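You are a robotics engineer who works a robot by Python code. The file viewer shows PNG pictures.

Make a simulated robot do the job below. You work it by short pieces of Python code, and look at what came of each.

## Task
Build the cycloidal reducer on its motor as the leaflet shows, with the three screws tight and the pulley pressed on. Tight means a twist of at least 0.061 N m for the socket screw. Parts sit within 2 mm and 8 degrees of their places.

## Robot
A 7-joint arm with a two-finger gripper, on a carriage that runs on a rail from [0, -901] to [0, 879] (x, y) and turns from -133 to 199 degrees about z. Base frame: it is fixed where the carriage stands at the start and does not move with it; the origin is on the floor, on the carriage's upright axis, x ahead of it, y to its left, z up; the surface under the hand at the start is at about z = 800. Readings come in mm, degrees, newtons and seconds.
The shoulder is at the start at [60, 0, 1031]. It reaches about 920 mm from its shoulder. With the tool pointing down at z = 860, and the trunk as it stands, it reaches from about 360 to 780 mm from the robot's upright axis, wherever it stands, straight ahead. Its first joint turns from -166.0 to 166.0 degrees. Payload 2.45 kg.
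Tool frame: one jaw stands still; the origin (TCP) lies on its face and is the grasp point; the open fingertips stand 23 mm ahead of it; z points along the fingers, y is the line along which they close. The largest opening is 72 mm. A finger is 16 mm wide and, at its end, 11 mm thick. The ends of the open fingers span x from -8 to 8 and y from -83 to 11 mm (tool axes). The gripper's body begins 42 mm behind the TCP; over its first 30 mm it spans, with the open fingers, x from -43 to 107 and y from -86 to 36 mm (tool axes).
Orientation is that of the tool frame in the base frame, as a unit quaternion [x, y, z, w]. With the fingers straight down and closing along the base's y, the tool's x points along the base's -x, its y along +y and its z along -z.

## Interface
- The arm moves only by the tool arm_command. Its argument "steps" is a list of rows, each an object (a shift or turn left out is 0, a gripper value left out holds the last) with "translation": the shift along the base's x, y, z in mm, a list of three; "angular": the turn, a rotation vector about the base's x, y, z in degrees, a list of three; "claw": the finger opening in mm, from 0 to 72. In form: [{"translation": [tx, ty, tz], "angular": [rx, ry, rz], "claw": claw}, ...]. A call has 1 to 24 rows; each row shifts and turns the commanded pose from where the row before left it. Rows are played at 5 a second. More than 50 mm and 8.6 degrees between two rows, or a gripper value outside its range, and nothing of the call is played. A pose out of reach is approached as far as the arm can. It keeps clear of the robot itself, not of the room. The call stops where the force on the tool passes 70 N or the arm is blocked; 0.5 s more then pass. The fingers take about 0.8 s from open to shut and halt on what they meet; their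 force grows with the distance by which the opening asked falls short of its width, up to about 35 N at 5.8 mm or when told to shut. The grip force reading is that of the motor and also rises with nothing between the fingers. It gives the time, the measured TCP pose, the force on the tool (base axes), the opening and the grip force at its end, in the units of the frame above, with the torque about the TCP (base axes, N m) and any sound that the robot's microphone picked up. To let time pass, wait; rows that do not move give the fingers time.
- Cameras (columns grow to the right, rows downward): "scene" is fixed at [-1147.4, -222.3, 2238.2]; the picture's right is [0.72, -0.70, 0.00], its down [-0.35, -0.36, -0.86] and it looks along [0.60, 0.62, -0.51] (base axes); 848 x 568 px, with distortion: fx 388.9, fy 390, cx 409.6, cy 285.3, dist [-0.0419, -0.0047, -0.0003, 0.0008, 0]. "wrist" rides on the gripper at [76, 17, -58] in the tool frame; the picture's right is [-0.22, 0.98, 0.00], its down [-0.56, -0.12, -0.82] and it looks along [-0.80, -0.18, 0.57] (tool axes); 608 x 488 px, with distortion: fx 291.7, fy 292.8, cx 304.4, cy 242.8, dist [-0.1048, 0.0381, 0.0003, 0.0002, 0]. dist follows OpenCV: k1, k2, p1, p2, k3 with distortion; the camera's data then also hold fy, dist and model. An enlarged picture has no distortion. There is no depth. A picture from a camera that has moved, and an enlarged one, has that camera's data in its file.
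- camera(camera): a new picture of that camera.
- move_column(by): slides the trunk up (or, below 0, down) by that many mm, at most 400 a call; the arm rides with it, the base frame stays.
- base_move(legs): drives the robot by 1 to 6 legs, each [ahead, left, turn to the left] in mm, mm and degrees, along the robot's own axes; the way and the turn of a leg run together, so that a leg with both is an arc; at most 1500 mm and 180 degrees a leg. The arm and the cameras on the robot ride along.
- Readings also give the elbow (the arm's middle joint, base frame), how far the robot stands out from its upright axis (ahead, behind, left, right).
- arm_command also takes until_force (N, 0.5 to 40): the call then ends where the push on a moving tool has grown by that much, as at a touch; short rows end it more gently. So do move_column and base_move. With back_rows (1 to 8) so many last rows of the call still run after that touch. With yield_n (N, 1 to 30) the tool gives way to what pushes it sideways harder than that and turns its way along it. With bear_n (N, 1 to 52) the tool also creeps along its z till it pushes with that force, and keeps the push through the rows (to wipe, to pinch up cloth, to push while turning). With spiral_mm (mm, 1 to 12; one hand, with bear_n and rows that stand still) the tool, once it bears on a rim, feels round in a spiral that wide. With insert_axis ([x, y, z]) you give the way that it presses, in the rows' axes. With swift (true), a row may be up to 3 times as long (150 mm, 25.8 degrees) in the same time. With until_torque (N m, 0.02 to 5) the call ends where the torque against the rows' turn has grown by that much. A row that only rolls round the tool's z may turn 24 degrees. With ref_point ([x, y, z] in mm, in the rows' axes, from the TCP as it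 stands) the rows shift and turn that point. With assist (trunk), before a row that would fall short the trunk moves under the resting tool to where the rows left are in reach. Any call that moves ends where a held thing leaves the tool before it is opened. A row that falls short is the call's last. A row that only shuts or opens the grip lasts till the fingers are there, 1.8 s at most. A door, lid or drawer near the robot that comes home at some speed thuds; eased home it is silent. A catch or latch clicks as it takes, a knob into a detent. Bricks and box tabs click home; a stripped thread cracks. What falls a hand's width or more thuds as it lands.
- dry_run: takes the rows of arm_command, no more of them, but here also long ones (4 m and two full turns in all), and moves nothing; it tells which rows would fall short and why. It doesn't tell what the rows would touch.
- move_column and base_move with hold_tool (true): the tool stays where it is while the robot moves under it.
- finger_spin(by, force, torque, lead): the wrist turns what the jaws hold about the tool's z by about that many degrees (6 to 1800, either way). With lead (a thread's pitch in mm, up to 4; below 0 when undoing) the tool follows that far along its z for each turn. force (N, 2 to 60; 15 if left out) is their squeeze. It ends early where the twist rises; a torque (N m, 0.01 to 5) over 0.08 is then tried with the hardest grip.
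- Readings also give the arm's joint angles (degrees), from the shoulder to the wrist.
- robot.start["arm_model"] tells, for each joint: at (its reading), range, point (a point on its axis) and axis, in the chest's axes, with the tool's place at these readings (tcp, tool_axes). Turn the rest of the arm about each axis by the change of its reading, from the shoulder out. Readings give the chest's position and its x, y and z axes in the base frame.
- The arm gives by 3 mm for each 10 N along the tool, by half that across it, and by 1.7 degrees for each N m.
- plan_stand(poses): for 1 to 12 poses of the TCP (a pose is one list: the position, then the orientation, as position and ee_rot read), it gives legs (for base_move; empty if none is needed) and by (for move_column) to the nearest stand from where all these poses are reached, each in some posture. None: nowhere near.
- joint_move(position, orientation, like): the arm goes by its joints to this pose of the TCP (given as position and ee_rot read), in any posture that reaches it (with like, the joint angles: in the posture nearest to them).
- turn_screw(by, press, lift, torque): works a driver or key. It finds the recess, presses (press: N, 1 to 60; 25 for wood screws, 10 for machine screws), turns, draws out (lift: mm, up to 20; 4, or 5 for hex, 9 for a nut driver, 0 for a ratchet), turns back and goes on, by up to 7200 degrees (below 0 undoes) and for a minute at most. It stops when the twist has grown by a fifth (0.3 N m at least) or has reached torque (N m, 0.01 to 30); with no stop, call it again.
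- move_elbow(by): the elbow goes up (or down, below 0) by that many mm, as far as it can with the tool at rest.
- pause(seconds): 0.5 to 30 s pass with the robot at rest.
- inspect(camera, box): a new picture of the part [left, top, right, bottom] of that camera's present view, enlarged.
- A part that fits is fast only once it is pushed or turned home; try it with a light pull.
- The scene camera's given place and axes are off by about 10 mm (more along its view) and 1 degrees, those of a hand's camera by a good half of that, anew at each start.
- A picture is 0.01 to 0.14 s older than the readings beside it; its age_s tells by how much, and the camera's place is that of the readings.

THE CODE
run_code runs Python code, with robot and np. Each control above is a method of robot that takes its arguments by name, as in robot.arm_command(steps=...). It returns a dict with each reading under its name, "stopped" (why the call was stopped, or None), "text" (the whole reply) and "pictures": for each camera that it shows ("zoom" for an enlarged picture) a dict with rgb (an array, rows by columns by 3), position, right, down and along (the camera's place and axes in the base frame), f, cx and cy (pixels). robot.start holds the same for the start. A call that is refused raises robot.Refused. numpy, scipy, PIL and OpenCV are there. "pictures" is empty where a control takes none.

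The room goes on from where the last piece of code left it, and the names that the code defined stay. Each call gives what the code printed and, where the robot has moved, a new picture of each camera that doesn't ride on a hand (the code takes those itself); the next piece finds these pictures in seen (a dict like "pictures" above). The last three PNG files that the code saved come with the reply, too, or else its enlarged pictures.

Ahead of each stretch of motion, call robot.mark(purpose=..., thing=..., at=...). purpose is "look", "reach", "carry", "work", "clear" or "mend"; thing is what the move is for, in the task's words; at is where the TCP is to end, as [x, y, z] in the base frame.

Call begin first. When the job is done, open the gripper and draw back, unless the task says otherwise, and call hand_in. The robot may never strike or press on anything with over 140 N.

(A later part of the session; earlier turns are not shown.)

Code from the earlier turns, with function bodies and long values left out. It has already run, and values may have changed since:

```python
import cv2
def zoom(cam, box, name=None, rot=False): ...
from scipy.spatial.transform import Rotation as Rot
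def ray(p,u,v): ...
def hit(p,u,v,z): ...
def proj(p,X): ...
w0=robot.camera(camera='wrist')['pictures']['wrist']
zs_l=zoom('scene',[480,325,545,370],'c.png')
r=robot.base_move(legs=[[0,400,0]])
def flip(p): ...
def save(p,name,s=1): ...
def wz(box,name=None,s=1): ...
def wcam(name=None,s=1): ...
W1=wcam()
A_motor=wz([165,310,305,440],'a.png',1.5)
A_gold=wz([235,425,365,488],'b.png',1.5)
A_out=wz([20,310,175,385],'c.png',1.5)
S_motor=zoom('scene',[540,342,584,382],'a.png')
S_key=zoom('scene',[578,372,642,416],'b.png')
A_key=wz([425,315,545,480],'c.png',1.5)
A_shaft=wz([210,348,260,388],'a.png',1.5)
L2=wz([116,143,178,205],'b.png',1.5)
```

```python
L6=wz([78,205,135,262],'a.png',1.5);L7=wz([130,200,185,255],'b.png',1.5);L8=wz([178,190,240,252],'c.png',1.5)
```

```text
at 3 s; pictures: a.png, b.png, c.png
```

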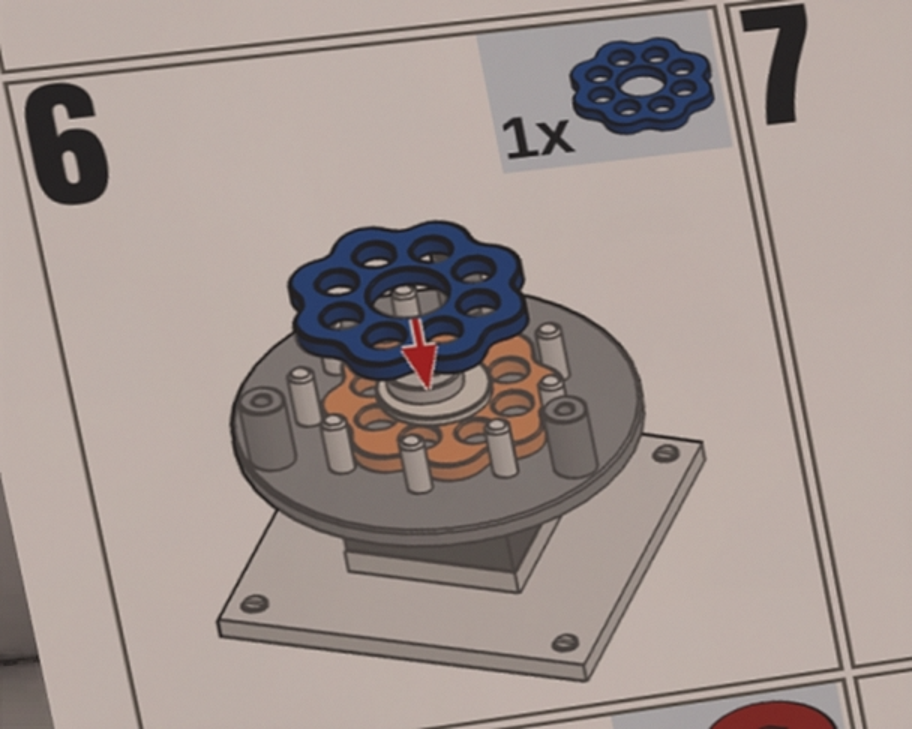

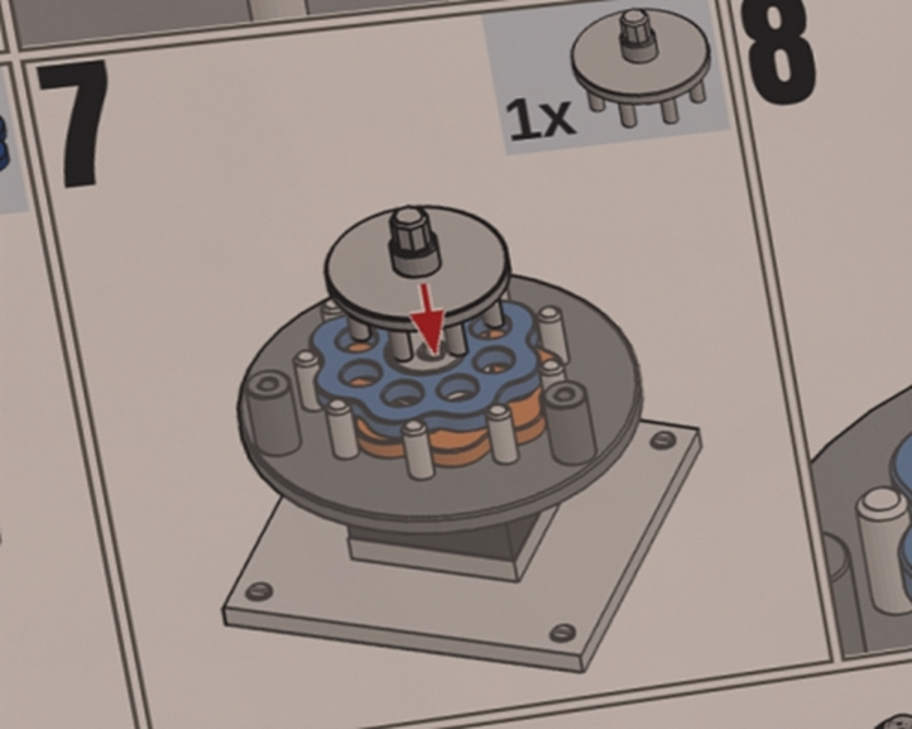

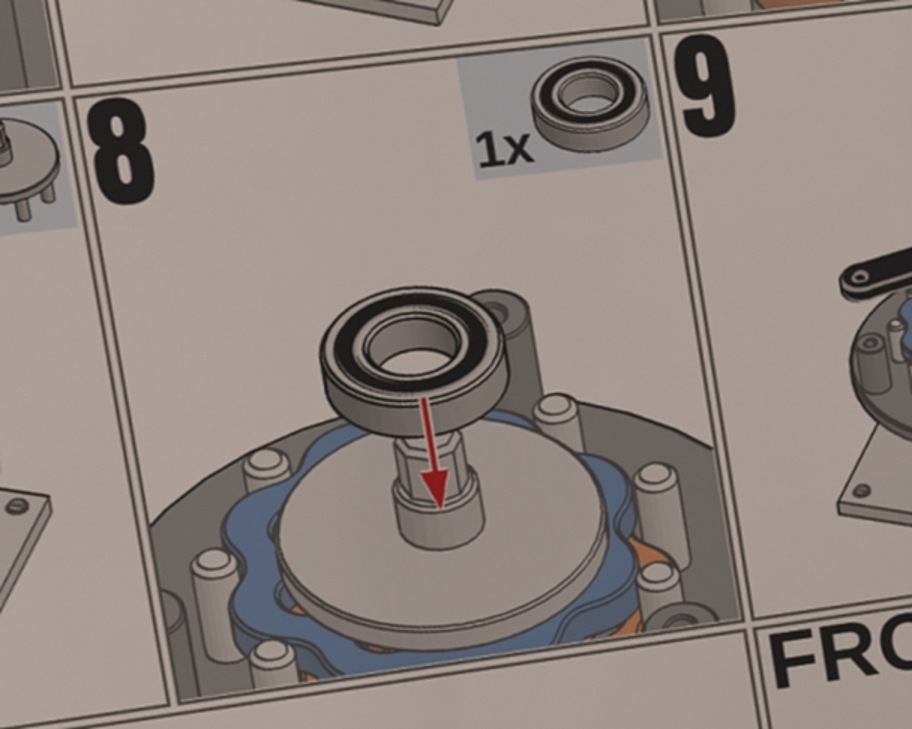

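```python
def tri(obs):
    A=np.zeros((3,3));b=np.zeros(3);rs=[]
    for p,u,v in obs:
        o,d=ray(p,u,v);M=np.eye(3)-np.outer(d,d);A+=M;b+=M@o;rs.append((o,M))
    X=np.linalg.solve(A,b);return X,[round(float(np.linalg.norm(M@(X-o))),2) for o,M in rs]
def un(u,v,s=1.5): return ((u+.5)/s-.5,(v+.5)/s-.5)
W0=flip(w0)
im=W0['rgb'][380:488,0:260]; save(np.ascontiguousarray(im),'a.png',4)
pins_px=[(649,242),(593,151),(483,122),(359,162),(268,259),(257,381),(348,468),(498,460),(618,364)]
for z in (860,870,880):
    P=np.array([hit(A_motor,*un(*q),z) for q in pins_px]);c=P.mean(0)
    print(z,c,np.linalg.norm(P-c,axis=1),np.degrees(np.arctan2(*(P-c)[:,1::-1].T)))
S_px=[(534,193),(492,150),(423,125),(357,128),(324,158),(340,203),(400,241),(474,253),(527,234)]
for a,b in zip(pins_px,S_px): print(tri([(A_motor,*un(*a)),(S_motor,*b)]))
for a,b in zip([(265,130),(491,80),(302,124),(379,107),(455,91),(137,150),(105,415)],[(478,262),(730,390),(516,285),(601,328),(687,372),(361,200),(142,226)]): print(tri([(A_key,*un(*a)),(S_key,*b)]))
```

```text
860 [587.8  358.44 860.  ] [42.64 42.54 42.16 42.12 42.8  42.72 42.46 42.33 42.49] [ -90.14  -50.47  -10.56   30.2    69.92  109.2   149.61 -169.99 -129.72]
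870 [580.93 357.19 870.  ] [41.22 41.12 40.75 40.71 41.38 41.3  41.05 40.92 41.07] [ -90.14  -50.47  -10.56   30.2    69.92  109.2   149.61 -169.99 -129.72]
880 [574.07 355.94 880.  ] [39.79 39.7  39.35 39.31 39.95 39.88 39.63 39.51 39.66] [ -90.14  -50.47  -10.56   30.2    69.92  109.2   149.61 -169.99 -129.72]
(array([580.69, 318.05, 866.91]), [2.82, 2.82])
(array([591.79, 333.52, 876.12]), [11.71, 11.71])
(array([614.92, 363.45, 858.21]), [18.03, 18.03])
(array([663.05, 405.36, 798.12]), [16.92, 16.92])
(array([677.06, 431.46, 755.59]), [6.19, 6.19])
(array([631.22, 416.3 , 772.28]), [5.41, 5.41])
(array([586.62, 380.02, 803.63]), [11.57, 11.57])
(array([568.66, 344.33, 828.3 ]), [11.09, 11.09])
(array([570.89, 321.41, 848.74]), [5.48, 5.48])
(array([587.13,  56.04, 781.67]), [7.23, 7.23])
(array([585.35, -38.88, 784.9 ]), [7.05, 7.05])
(array([586.54,  40.74, 780.95]), [7.38, 7.38])
(array([586.11,   8.47, 781.88]), [7.21, 7.21])
(array([585.26, -23.65, 782.96]), [7.09, 7.09])
(array([593.11, 103.52, 776.8 ]), [7.21, 7.21])
(array([515.94, 159.83, 773.12]), [6.0, 6.0])
at 3 s; pictures: a.png
```

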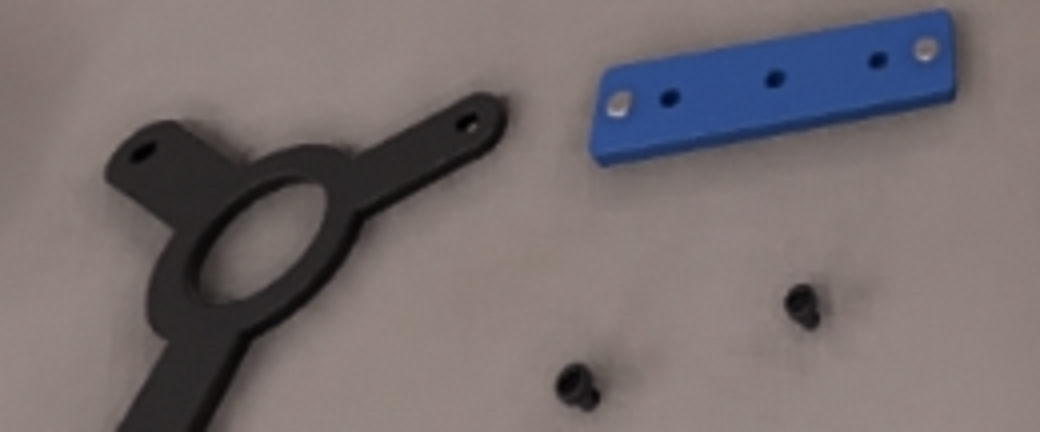

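```python
w0f=[(620,102),(926,48),(670,97),(776,78),(878,60),(468,122),(575,381),(801,299)]
w0f=[((u+.5)/4-.5,(v+.5)/4-.5+380) for u,v in w0f]
akf=[(265,130),(491,80),(302,124),(379,107),(455,91),(137,150),(439,325),(576,262)]
for a,b in zip(akf,w0f): print(tri([(A_key,*un(*a)),(W0,*b)]))
S_px=S_px[-1:]+S_px[:-1]
for a,b in zip(pins_px,S_px): print(tri([(A_motor,*un(*a)),(S_motor,*b)]))
def rect(p,c,z,half,res=0.1,yaw=0):
    # top view, image right = -y, up = +x
    n=int(2*half/res); a=(np.arange(n)-(n-1)/2)*res
    U,V=np.meshgrid(a,a)
    cs,sn=np.cos(np.radians(yaw)),np.sin(np.radians(yaw))
    dx,dy=-V,-U
    X=np.stack([c[0]+cs*dx-sn*dy,c[1]+sn*dx+cs*dy,np.full_like(U,z)],-1).reshape(-1,3)
    uv=proj(p,X).reshape(n,n,2).astype(np.float32)
    return cv2.remap(p['rgb'],uv[...,0],uv[...,1],cv2.INTER_CUBIC)
def grid(im,half,res,step=5):
    im=im.copy();n=im.shape[0];ov=im.copy()
    for k in np.arange(-(half//step)*step,half+1e-6,step):
        q=int(round((n-1)/2+k/res)); col=(0,255,0) if k==0 else (0,200,255)
        cv2.line(ov,(q,0),(q,n-1),col,1);cv2.line(ov,(0,q),(n-1,q),col,1)
    return cv2.addWeighted(ov,.35,im,.65,0)
c=hit(zs_l,413,337,790); print(c)
save(grid(rect(zs_l,c,790,50,0.125),50,0.125),'a.png')
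c=hit(A_gold,*un(718,590),807); print(c)
save(grid(rect(A_gold,c,807,20,0.05),20,0.05),'b.png')
c=hit(A_shaft,*un(412,285),868); print(c)
save(grid(rect(A_shaft,c,868,10,0.025),10,0.025,1),'c.png')
```

```text
(array([584.74,  62.83, 800.64]), [0.96, 0.96])
(array([584.88, -31.57, 800.25]), [0.86, 0.86])
(array([584.26,  47.89, 799.71]), [0.77, 0.77])
(array([584.74,  15.61, 798.94]), [0.82, 0.82])
(array([584.47, -16.22, 799.02]), [0.89, 0.89])
(array([588.58, 109.88, 798.37]), [0.63, 0.63])
(array([508.79,  59.31, 807.64]), [0.17, 0.17])
(array([516.31,   3.03, 807.66]), [0.49, 0.49])
(array([601.35, 319.95, 832.88]), [6.13, 6.13])
(array([632.72, 330.93, 829.21]), [6.83, 6.83])
(array([657.89, 359.44, 818.75]), [6.4, 6.4])
(array([666.61, 393.76, 804.55]), [3.94, 3.94])
(array([643.21, 414.26, 804.1 ]), [1.21, 1.21])
(array([603.23, 411.04, 813.83]), [0.27, 0.27])
(array([572.16, 388.39, 822.17]), [1.09, 1.09])
(array([562.33, 356.71, 827.93]), [2.72, 2.72])
(array([574.24, 330.04, 831.97]), [4.69, 4.69])
[464.72 600.69 790.  ]
[467.23 266.   807.  ]
[580.54 357.81 868.  ]
at 3 s; pictures: a.png, b.png, c.png
```

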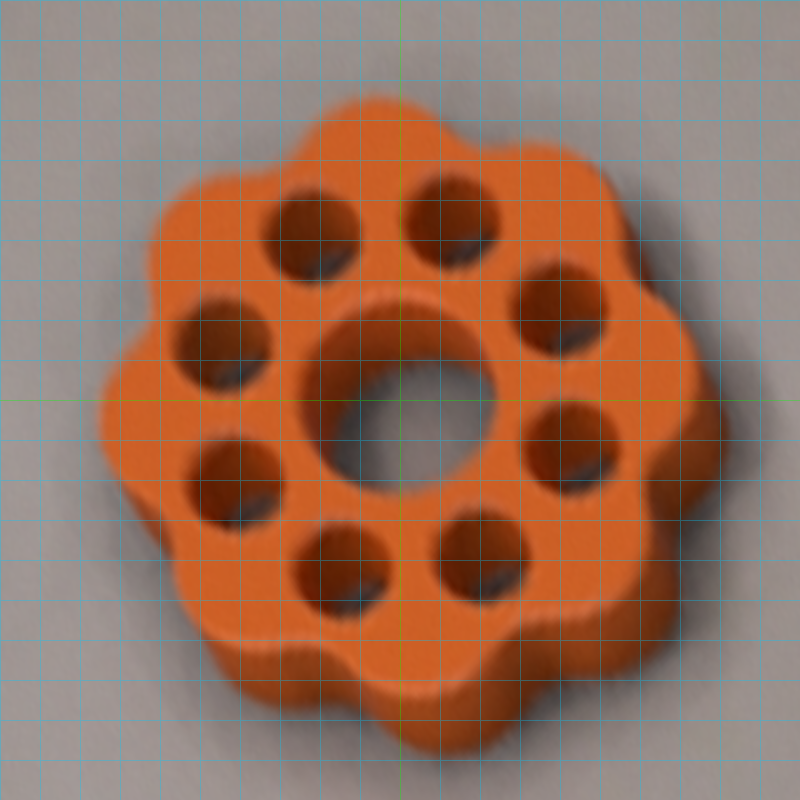

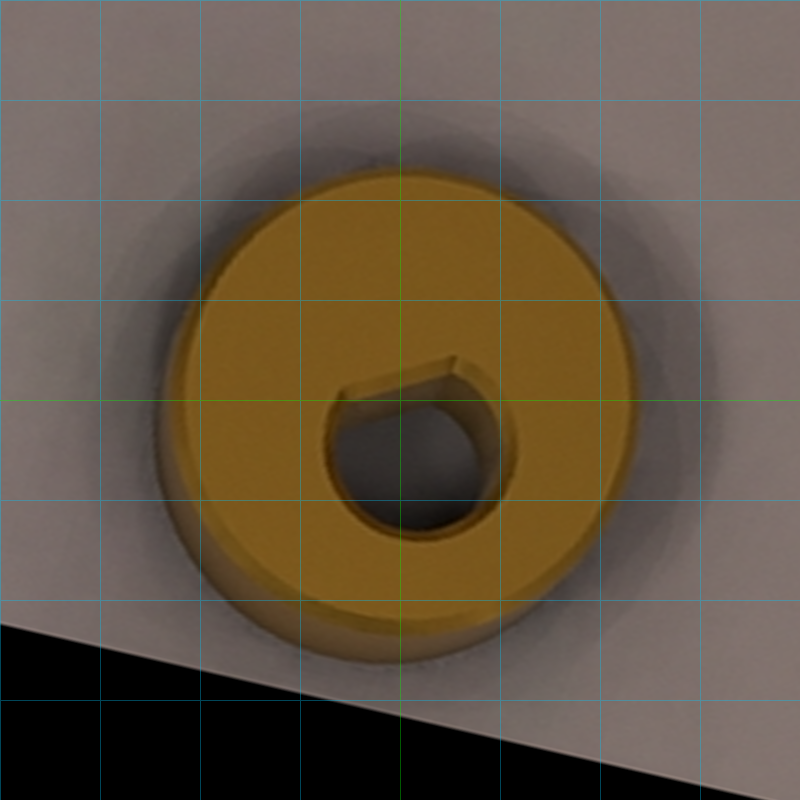

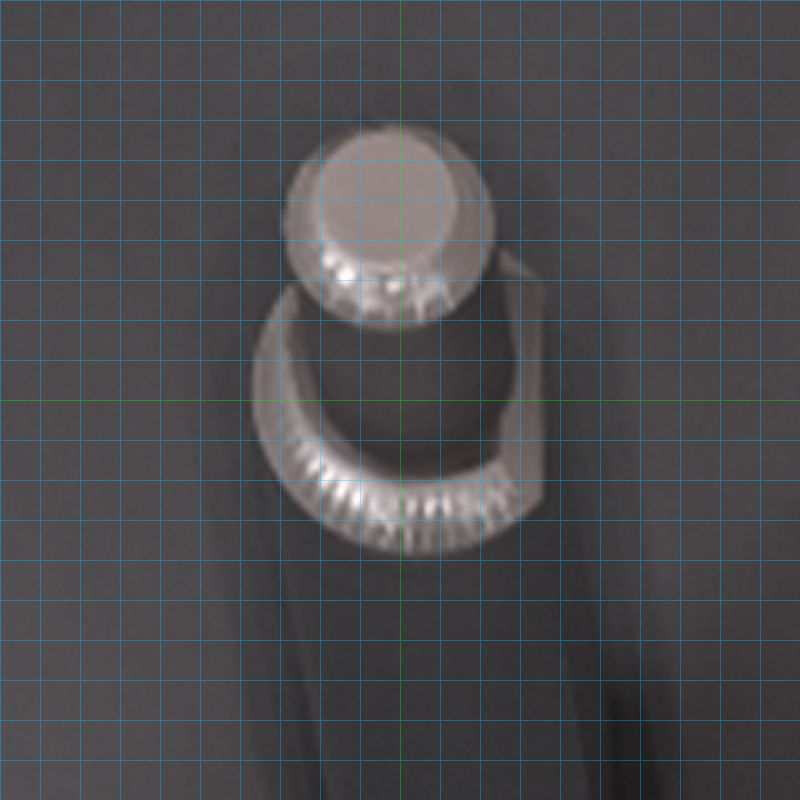

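```python
F1=wz([255,240,355,335],'a.png',1.5);F2=wz([445,205,545,300],'b.png',1.5);F3=wz([240,150,560,335],'c.png',1.5)
st=robot.pause if False else None
print(r['position'],r['ee_rot'])
Rt=Rot.from_quat(r['ee_rot']).as_matrix();pt=np.array(r['position'])
Rc=np.stack([W1['right'],W1['down'],W1['along']],1)
print(Rt.T@Rc, Rt.T@(W1['position']-pt))
Rt0=Rot.from_quat([0,1,0,0]).as_matrix();Rc0=np.stack([W0['right'],W0['down'],W0['along']],1)
np.set_printoptions(precision=4);print(Rt0.T@Rc0, Rt0.T@(W0['position']-np.array(robot.start['position'])));np.set_printoptions(precision=2)
for q in [(8,0,23),(8,11,23),(-8,0,23),(-8,11,23),(8,-72,23),(8,-83,23),(-8,-72,23)]:
    X=pt+Rt@np.array(q);print(q,proj(F1,X)*1.5,proj(F2,X)*1.5)
```

```text
[458.4, 301.7, 1102.1] [0.003, 1.0, 0.001, 0.0]
[[ 0.22  0.56 -0.8 ]
 [-0.98  0.13 -0.18]
 [-0.    0.82  0.57]] [ 76.81  18.86 -57.96]
[[ 0.2171  0.559  -0.8002]
 [-0.9761  0.1254 -0.1773]
 [ 0.0013  0.8197  0.5728]] [ 76.8  17.3 -58.5]
(8, 0, 23) [[514.22 575.06]] [[-933.68  817.48]]
(8, 11, 23) [[283.96 615.04]] [[-1152.84   855.53]]
(-8, 0, 23) [[440.6  347.49]] [[-1003.75   600.89]]
(-8, 11, 23) [[234.53 379.18]] [[-1199.88   631.05]]
(8, -72, 23) [[1831.15  346.39]] [[319.71 599.84]]
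(8, -83, 23) [[2007.37  315.79]] [[487.42 570.72]]
(-8, -72, 23) [[1635.81  163.69]] [[133.79 425.96]]
at 3 s; pictures: a.png, b.png, c.png
```

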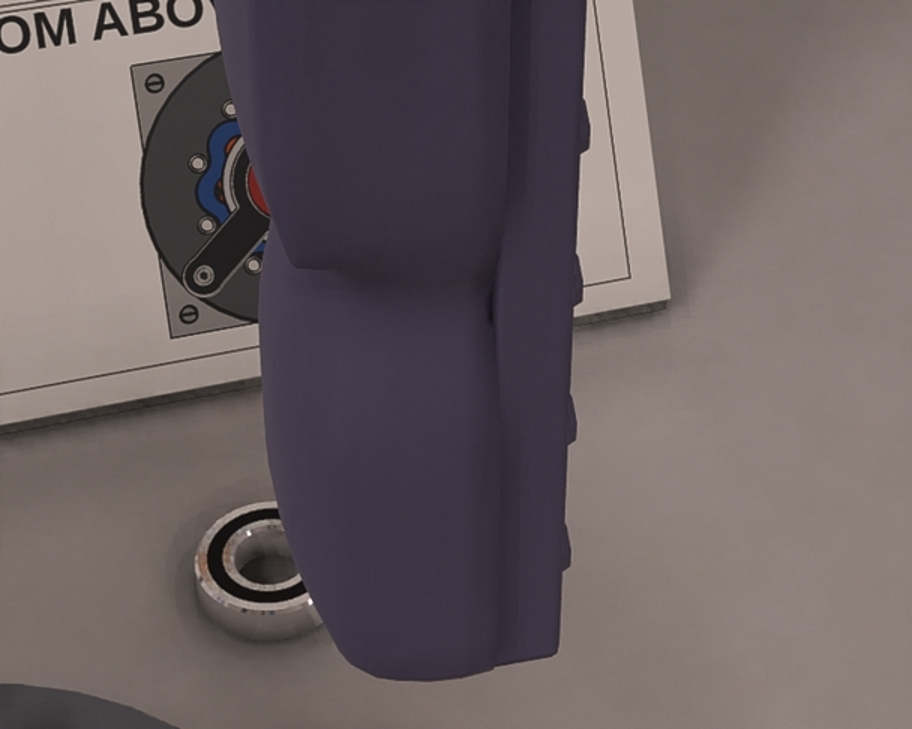

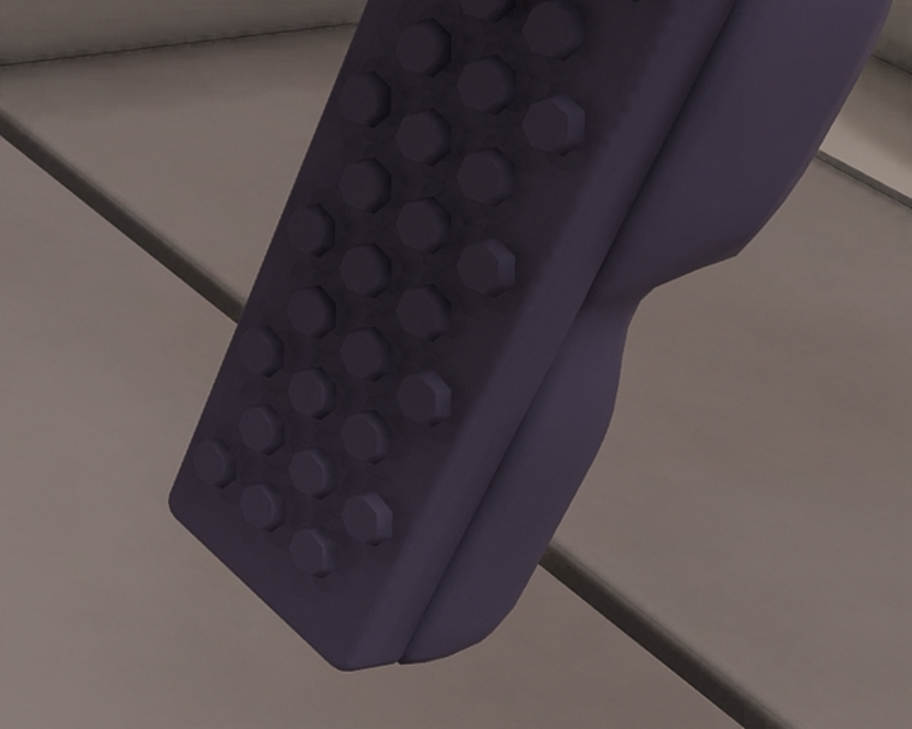

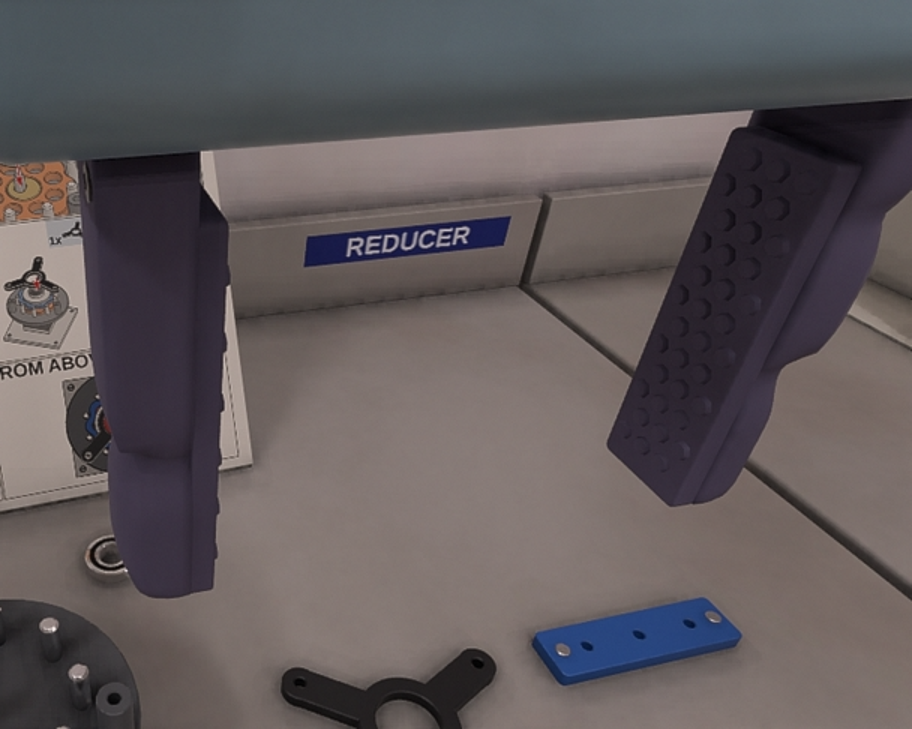

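```python
import time
t0=time.time()
SH={}
def shot(name,boxes=None,region=(0,150,608,488),tile=(120,96),stepf=0.8):
    full=wcam(); tiles=[]
    if boxes is None:
        l,t,r_,b=region; tw,th=tile
        nx=max(1,int(np.ceil((r_-l-tw)/(tw*stepf)))+1); ny=max(1,int(np.ceil((b-t-th)/(th*stepf)))+1)
        boxes=[[x,y,x+tw,y+th] for y in np.linspace(t,b-th,ny) for x in np.linspace(l,r_-tw,nx)]
    for bx in boxes: tiles.append(wz(bx))
    SH[name]=dict(full=full,tiles=tiles,read=dict(LAST))
    return SH[name]
LAST={k:v for k,v in r.items() if k not in('pictures',)}
s=shot('s1')
print(time.time()-t0,len(s['tiles']))
np.set_printoptions(precision=4)
for p in (W1,s['full'],s['tiles'][0],s['tiles'][-1]): print({k:v for k,v in p.items() if k!='rgb'})
np.set_printoptions(precision=2)
```

```text
22.875680923461914 35
{'position': array([ 381.7,  320.9, 1160.1]), 'right': array([-0.2243, -0.9745, -0.0015]), 'down': array([-0.5595,  0.1301, -0.8186]), 'along': array([ 0.7979, -0.1827, -0.5745]), 'f': 291.7, 'cx': 302.6, 'cy': 244.2, 'fy': 292.8, 'dist': array([-0.1048,  0.0381, -0.0003, -0.0002,  0.    ]), 'model': 'radial', 'age_s': 0.035}
{'position': array([ 381.7,  320.9, 1160.1]), 'right': array([-0.2243, -0.9745, -0.0015]), 'down': array([-0.5595,  0.1301, -0.8186]), 'along': array([ 0.7979, -0.1827, -0.5745]), 'f': 291.7, 'cx': 302.6, 'cy': 244.2, 'fy': 292.8, 'dist': array([-0.1048,  0.0381, -0.0003, -0.0002,  0.    ]), 'model': 'radial', 'age_s': 0.035}
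{'position': array([ 381.7,  320.9, 1160.1]), 'right': array([-0.2243, -0.9745, -0.0015]), 'down': array([-0.5595,  0.1301, -0.8186]), 'along': array([ 0.7979, -0.1827, -0.5745]), 'f': 1302.7, 'cx': 1458.9, 'cy': 467.7, 'age_s': 0.035}
{'position': array([ 381.7,  320.9, 1160.1]), 'right': array([-0.2243, -0.9745, -0.0015]), 'down': array([-0.5595,  0.1301, -0.8186]), 'along': array([ 0.7979, -0.1827, -0.5745]), 'f': 1339.4, 'cx': -899.0, 'cy': -713.3, 'age_s': 0.035}
at 3 s; pictures: 071_zoom.png, 072_zoom.png, 073_zoom.png
```

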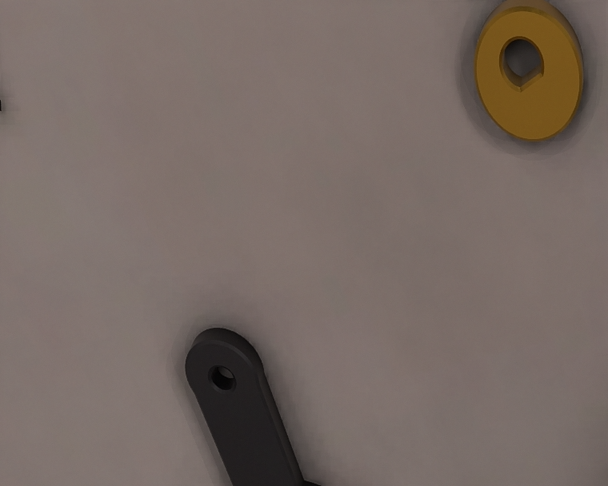

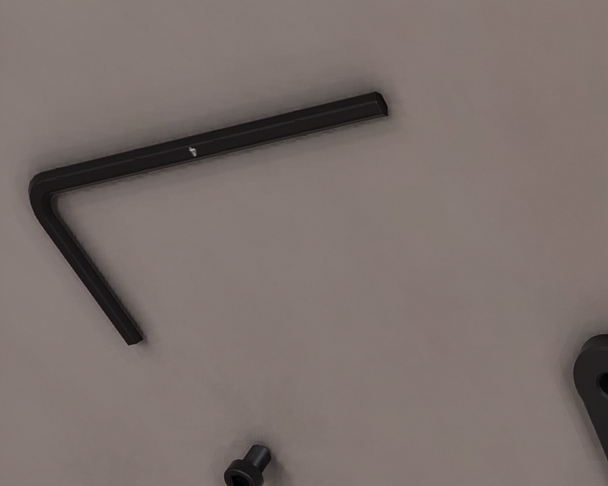

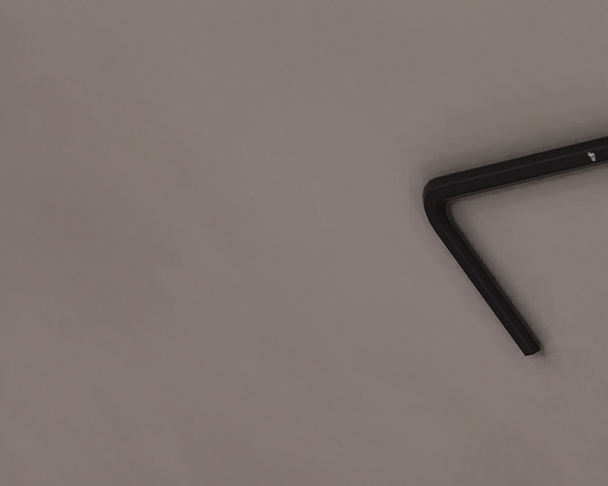

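```python
R0=Rot.from_quat([0,1,0,0]).as_matrix()
def Rz(a): return Rot.from_euler('z',a,degrees=True).as_matrix()
def Ryaw(a): return Rz(a)@R0
def orth(R):
    u,_,vt=np.linalg.svd(R); return u@vt
def camR(p): return orth(np.stack([p['right'],p['down'],p['along']],1))
Mnom=R0.T@camR(W0); tnom=np.array([76.5,17.2,-58.3])
def tool_from_cam(p):
    R=camR(p)@Mnom.T; return np.array(p['position'])-R@tnom,R
def yaw_of(R): 
    y=R[:,1]; return np.degrees(np.arctan2(-y[0],y[1]))
def tilt_of(R): 
    z=R[:,2]; return np.degrees(np.array([z[0],z[1]]))
CP,CR=tool_from_cam(W1); CW=72.0
print(CP,yaw_of(CR),tilt_of(CR))
LOG=[]
def show(r):
    global LAST
    LAST={k:v for k,v in r.items() if k!='pictures'}; LOG.append(LAST)
    R=Rot.from_quat(r['ee_rot']).as_matrix()
    print('t',r['time'],'pos',r['position'],'yaw %.2f'%yaw_of(R),'tilt',tilt_of(R),'F',r['contact_force'],'T',r['torque'],'w',r['width'],'gf',r['gripper_force'],'| cmd',CP,'%.2f'%yaw_of(CR))
    if r['stopped']: print('STOPPED:',r['stopped'])
    known=('time','position','ee_rot','contact_force','torque','width','gripper_force','joint angles','elbow','trunk travel','robot x','stands out','chest')
    for l in r['text'].split('\n'):
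        if not l.startswith(known): print('  >',l)
def path_rows(pts,R1=None,claw=None,v=40,w=7.5,n=None,rad=40,rot_span=(0,1),claw_span=(0,1),dyaw=None):
    P=[CP.copy()]+[np.array(p,float) for p in pts]
    dense=[P[0]]
    for i in range(1,len(P)-1):
        a,b,c=P[i-1],P[i],P[i+1]; la,lc=np.linalg.norm(b-a),np.linalg.norm(c-b)
        d1=min(rad,la*(0.9 if i==1 else 0.5)); d2=min(rad,lc*(0.9 if i==len(P)-2 else 0.5))
        s,e=b+(a-b)/la*d1,b+(c-b)/lc*d2
        for t in np.linspace(0,1,20): dense.append((1-t)**2*s+2*t*(1-t)*b+t*t*e)
    dense.append(P[-1]); dense=np.array(dense)
    L=np.r_[0,np.cumsum(np.linalg.norm(np.diff(dense,axis=0),axis=1))]
    if R1 is None: R1=CR
    rv=Rot.from_matrix(R1@CR.T).as_rotvec()
    if dyaw is not None and np.sign(rv[2])!=np.sign(dyaw): rv=rv-rv/np.linalg.norm(rv)*2*np.pi
    for N in range(n or 2,60):
        t=np.arange(N+1)/N; acc=min(0.5,2.5/N)
        vel=np.minimum(1,np.minimum((t[1:]-.5/N)/acc,(1-t[1:]+.5/N)/acc)); s=np.r_[0,np.cumsum(vel)]/vel.sum()
        X=np.stack([np.interp(s*L[-1],L,dense[:,k]) for k in range(3)],1) if L[-1]>1e-9 else np.tile(P[0],(N+1,1))
        q=np.clip((s-rot_span[0])/(rot_span[1]-rot_span[0]),0,1)
        if np.linalg.norm(np.diff(X,axis=0),axis=1).max()<=v and np.degrees(np.linalg.norm(rv))*np.diff(q).max()<=w: break
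    rows=[]
    for i in range(N):
        row={'translation':[round(float(x),3) for x in X[i+1]-X[i]],'angular':[round(float(x),4) for x in np.degrees(rv)*(q[i+1]-q[i])]}
        if claw is not None:
            if (i+1)/N>claw_span[0]: row['claw']=float(claw)
        rows.append(row)
    return rows
def play(rows,quiet=False,**kw):
    global CP,CR,CW
    for k in range(0,len(rows),24):
        part=rows[k:k+24]
        r=robot.arm_command(steps=part,**kw)
        for row in part:
            CP=CP+np.array(row.get('translation',[0,0,0])); CR=Rot.from_rotvec(np.radians(row.get('angular',[0,0,0]))).as_matrix()@CR
            CW=row.get('claw',CW)
        if r['stopped']: break
    if r['stopped'] or 'bear_n' in kw or 'yield_n' in kw:
        CP=np.array(r['position'],float)
    show(r); return r
def go(pts,yaw=None,R1=None,claw=None,opts={},**kw):
    if yaw is not None: R1=Ryaw(yaw)
    return play(path_rows(pts,R1,claw,**kw),**opts)
robot.mark(purpose='reach',thing='gold cam',at=[458,273,820])
r=go([[452,270,985]],yaw=30,claw=52)
s=shot('s2'); save(s['full'],'a.png',1.5)
p,R=tool_from_cam(s['full']);print(p,yaw_of(R),tilt_of(R),LAST['joint angles'])
```

```text
[ 457.96  303.18 1101.65] -0.4202887450051751 [-0.1   0.04]
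t 4.8 pos [452.4, 268.4, 983.5] yaw 30.02 tilt [ 0.03 -0.11] F [-0.5, -0.3, -0.2] T [-0.02, -0.03, -0.01] w 51.8 gf 0.1 | cmd [452. 270. 985.] 30.00
  > joints allow a turn about the tool's z of: [360.0, -150.0]
[451.95 268.61 983.73] 29.933734673697888 [-0.13 -0.25] [22.9, 21.4, 5.6, 120.4, -15.0, 44.7, -56.9]
at 5 s; pictures: scene, a.png
```

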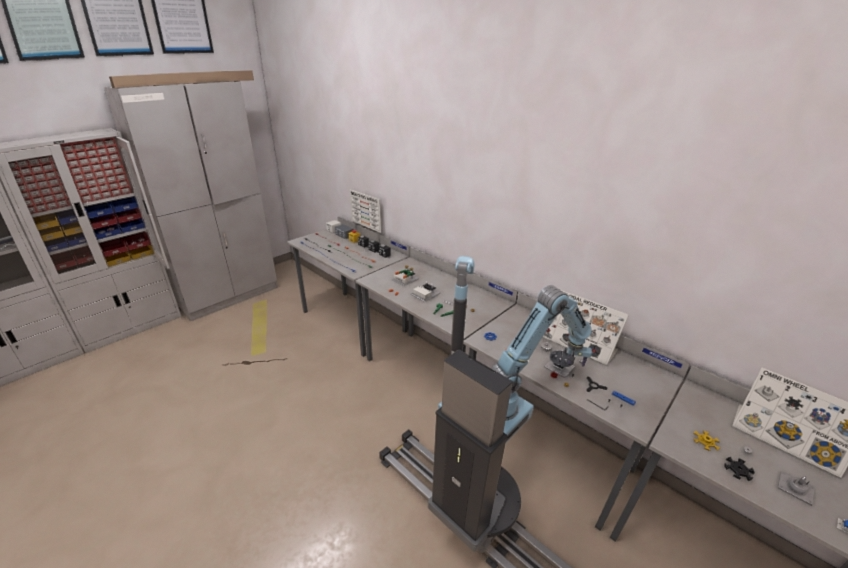

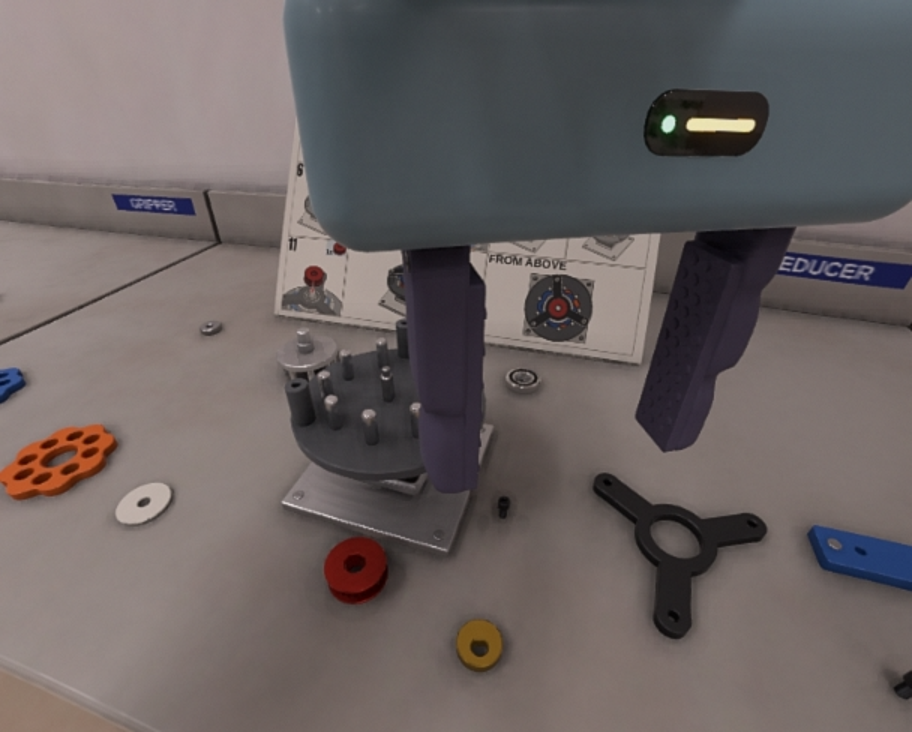

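```python
r=go([[458,273,875]],yaw=55,claw=34)
s=shot('s3',region=(60,150,560,488)); save(s['full'],'a.png',1.5)
p,R=tool_from_cam(s['full']);print(p,yaw_of(R),tilt_of(R),LAST['joint angles'])
```

```text
t 6.5 pos [458.0, 272.5, 873.0] yaw 54.92 tilt [-0.05  0.1 ] F [1.3, 0.8, 0.0] T [0.01, -0.02, 0.0] w 33.8 gf 0.0 | cmd [458. 273. 875.] 55.00
  > joints allow a turn about the tool's z of: [360.0, -140.0]
[458.73 272.7  873.86] 54.93415225742054 [0.1  0.07] [24.7, 35.2, 8.8, 123.4, -19.6, 25.7, -67.2]
at 6 s; pictures: scene, a.png
```

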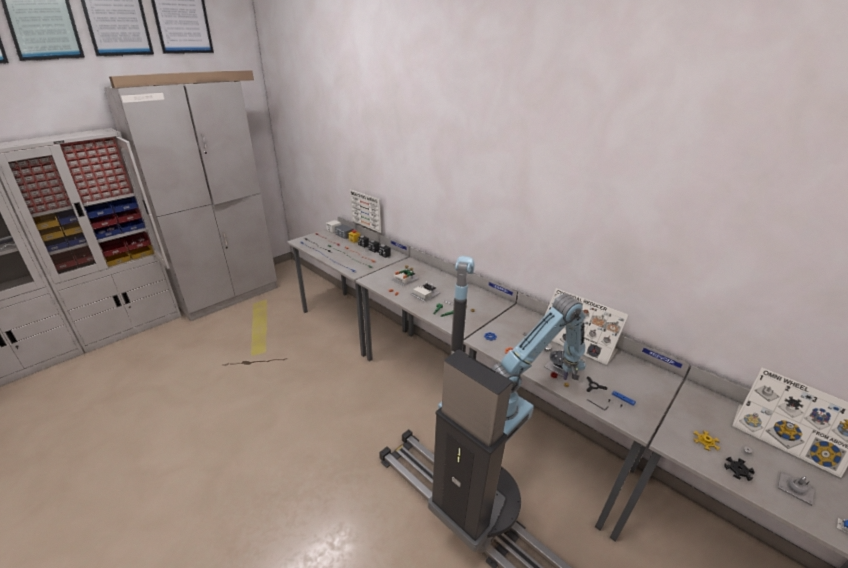

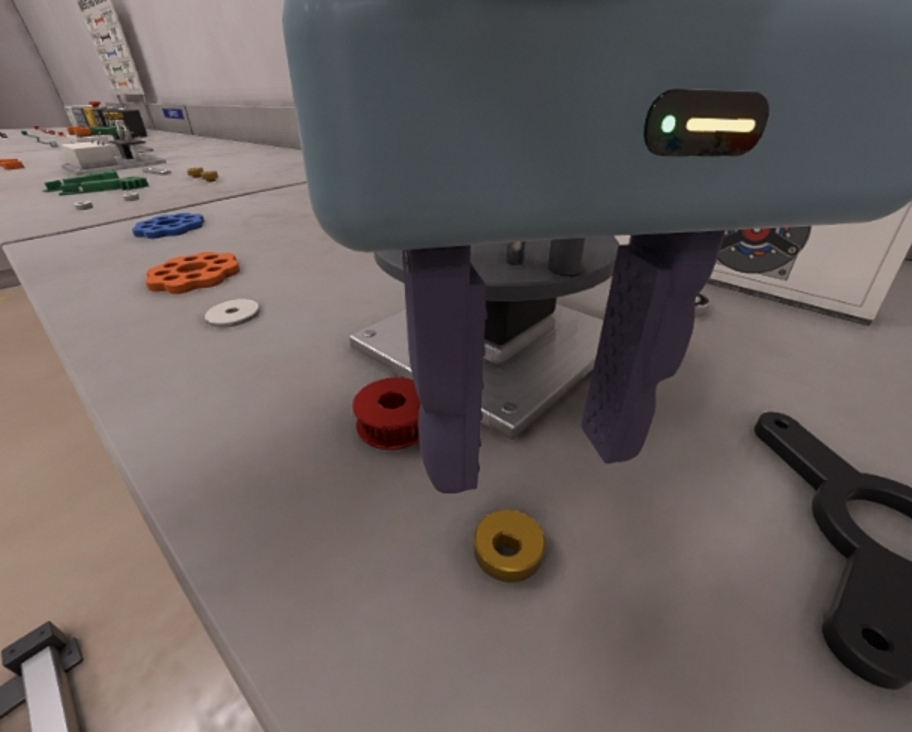

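```python
from scipy.optimize import least_squares
from scipy.ndimage import map_coordinates, gaussian_filter
def setpose(s,C=None,R=None):
    if C is None: C=np.array(s['full']['position'],float); R=camR(s['full'])
    s['C']=C; s['R']=R
for k in SH: setpose(SH[k])
SH['s0']=dict(full=W0,tiles=[],read={k:v for k,v in robot.start.items() if k!='pictures'}); setpose(SH['s0'])
SH['s1']['tiles']+= [A_shaft,F1,F2]
def nrm(s,X):
    c=(np.atleast_2d(X)-s['C'])@s['R']; return c[:,:2]/c[:,2:3]
def n2px(p,xy):
    x,y=xy[:,0],xy[:,1]
    if 'dist' in p:
        k1,k2,p1,p2,k3=p['dist']; r2=x*x+y*y; sc=1+k1*r2+k2*r2**2+k3*r2**3
        x,y=x*sc+2*p1*x*y+p2*(r2+2*x*x), y*sc+p1*(r2+2*y*y)+2*p2*x*y
    return x*p['f']+p['cx'],y*p.get('fy',p['f'])+p['cy']
def sampleN(s,xy,shape):
    out=np.zeros(shape+(3,),np.uint8); best=np.full(shape,-1e9)
    for p in [s['full']]+s['tiles']:
        u,v=n2px(p,xy); h,w=p['rgb'].shape[:2]
        m=np.minimum(np.minimum(u,w-1-u),np.minimum(v,h-1-v)).reshape(shape)
        sc=np.where(m>2,min(p['f'],1800)+np.minimum(m,200)*0.8,-1e9)
        sel=sc>best
        if sel.any():
            im=cv2.remap(p['rgb'],u.reshape(shape).astype(np.float32),v.reshape(shape).astype(np.float32),cv2.INTER_CUBIC)
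            out[sel]=im[sel]; best[sel]=sc[sel]
    return out
def top(s,c,half,n=400,yaw=0):
    res=2*half/n; a=(np.arange(n)-(n-1)/2)*res; U,V=np.meshgrid(a,a)
    cs,sn=np.cos(np.radians(yaw)),np.sin(np.radians(yaw)); dx,dy=-V,-U
    X=np.stack([c[0]+cs*dx-sn*dy,c[1]+sn*dx+cs*dy,np.full_like(U,c[2])],-1).reshape(-1,3)
    return sampleN(s,nrm(s,X),(n,n))
def topxy(c,half,u,v,n=400):
    res=2*half/n; return np.array([c[0]-(v-(n-1)/2)*res,c[1]-(u-(n-1)/2)*res,c[2]])
def topuv(c,half,X,n=400):
    res=2*half/n; X=np.atleast_2d(X); return np.stack([(c[1]-X[:,1])/res+(n-1)/2,(c[0]-X[:,0])/res+(n-1)/2],1)
def hitS(s,u,v,z,sc=1.5):
    p=s['full']; u,v=un(u,v,sc); q=dict(p,position=s['C'],right=s['R'][:,0],down=s['R'][:,1],along=s['R'][:,2]); return hit(q,u,v,z)
def sheet(ims,name,cols=4,labels=None):
    h,w=ims[0].shape[:2]; rows=(len(ims)+cols-1)//cols
    S=np.zeros((rows*h,cols*w,3),np.uint8)
    for i,im in enumerate(ims):
        im=im.copy()
        if labels: cv2.putText(im,labels[i],(4,16),cv2.FONT_HERSHEY_SIMPLEX,.55,(255,255,0),1,cv2.LINE_AA)
        S[i//cols*h:(i//cols+1)*h,i%cols*w:(i%cols+1)*w]=im
    save(S,name)
def bright(im,g=0.6): return (255*(im/255.)**g).astype(np.uint8)
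s1,s2,s3=SH['s1'],SH['s2'],SH['s3']
FE=dict(gold=((479,642),802,15),bsFR=((438,535),803,8),bsFL=((299,495),803,8),sp0=((607,483),800,8),sp1=((673,616),800,8),sp2=((752,525),800,8),wash=((143,502),797,22),pul=((356,563),812,22),bear=((523,377),803,18),grey=((210,326),803,16),bb=((834,543),802,8),scr=((503,502),810,8))
FX={k:hitS(s2,*v[0],v[1]) for k,v in FE.items()}
for sn,f in (('s1','a.png'),('s2','b.png'),('s3','c.png')):
    sheet([bright(top(SH[sn],FX[k],FE[k][2]+3,300)) for k in FE],f,4,list(FE))
print(FX)
```

```text
{'gold': array([472.62, 261.5 , 802.  ]), 'bsFR': array([525.88, 302.12, 803.  ]), 'bsFL': array([525.39, 402.13, 803.  ]), 'sp0': array([602.03, 201.79, 800.  ]), 'sp1': array([515.93, 162.63, 800.  ]), 'sp2': array([592.29, 106.29, 800.  ]), 'wash': array([486.91, 508.11, 797.  ]), 'pul': array([488.55, 338.3 , 812.  ]), 'bear': array([704.95, 281.19, 803.  ]), 'grey': array([694.  , 633.54, 803.  ]), 'bb': array([590.47,  58.45, 802.  ]), 'scr': array([557.11, 268.31, 810.  ])}
at 6 s; pictures: a.png, b.png, c.png
```

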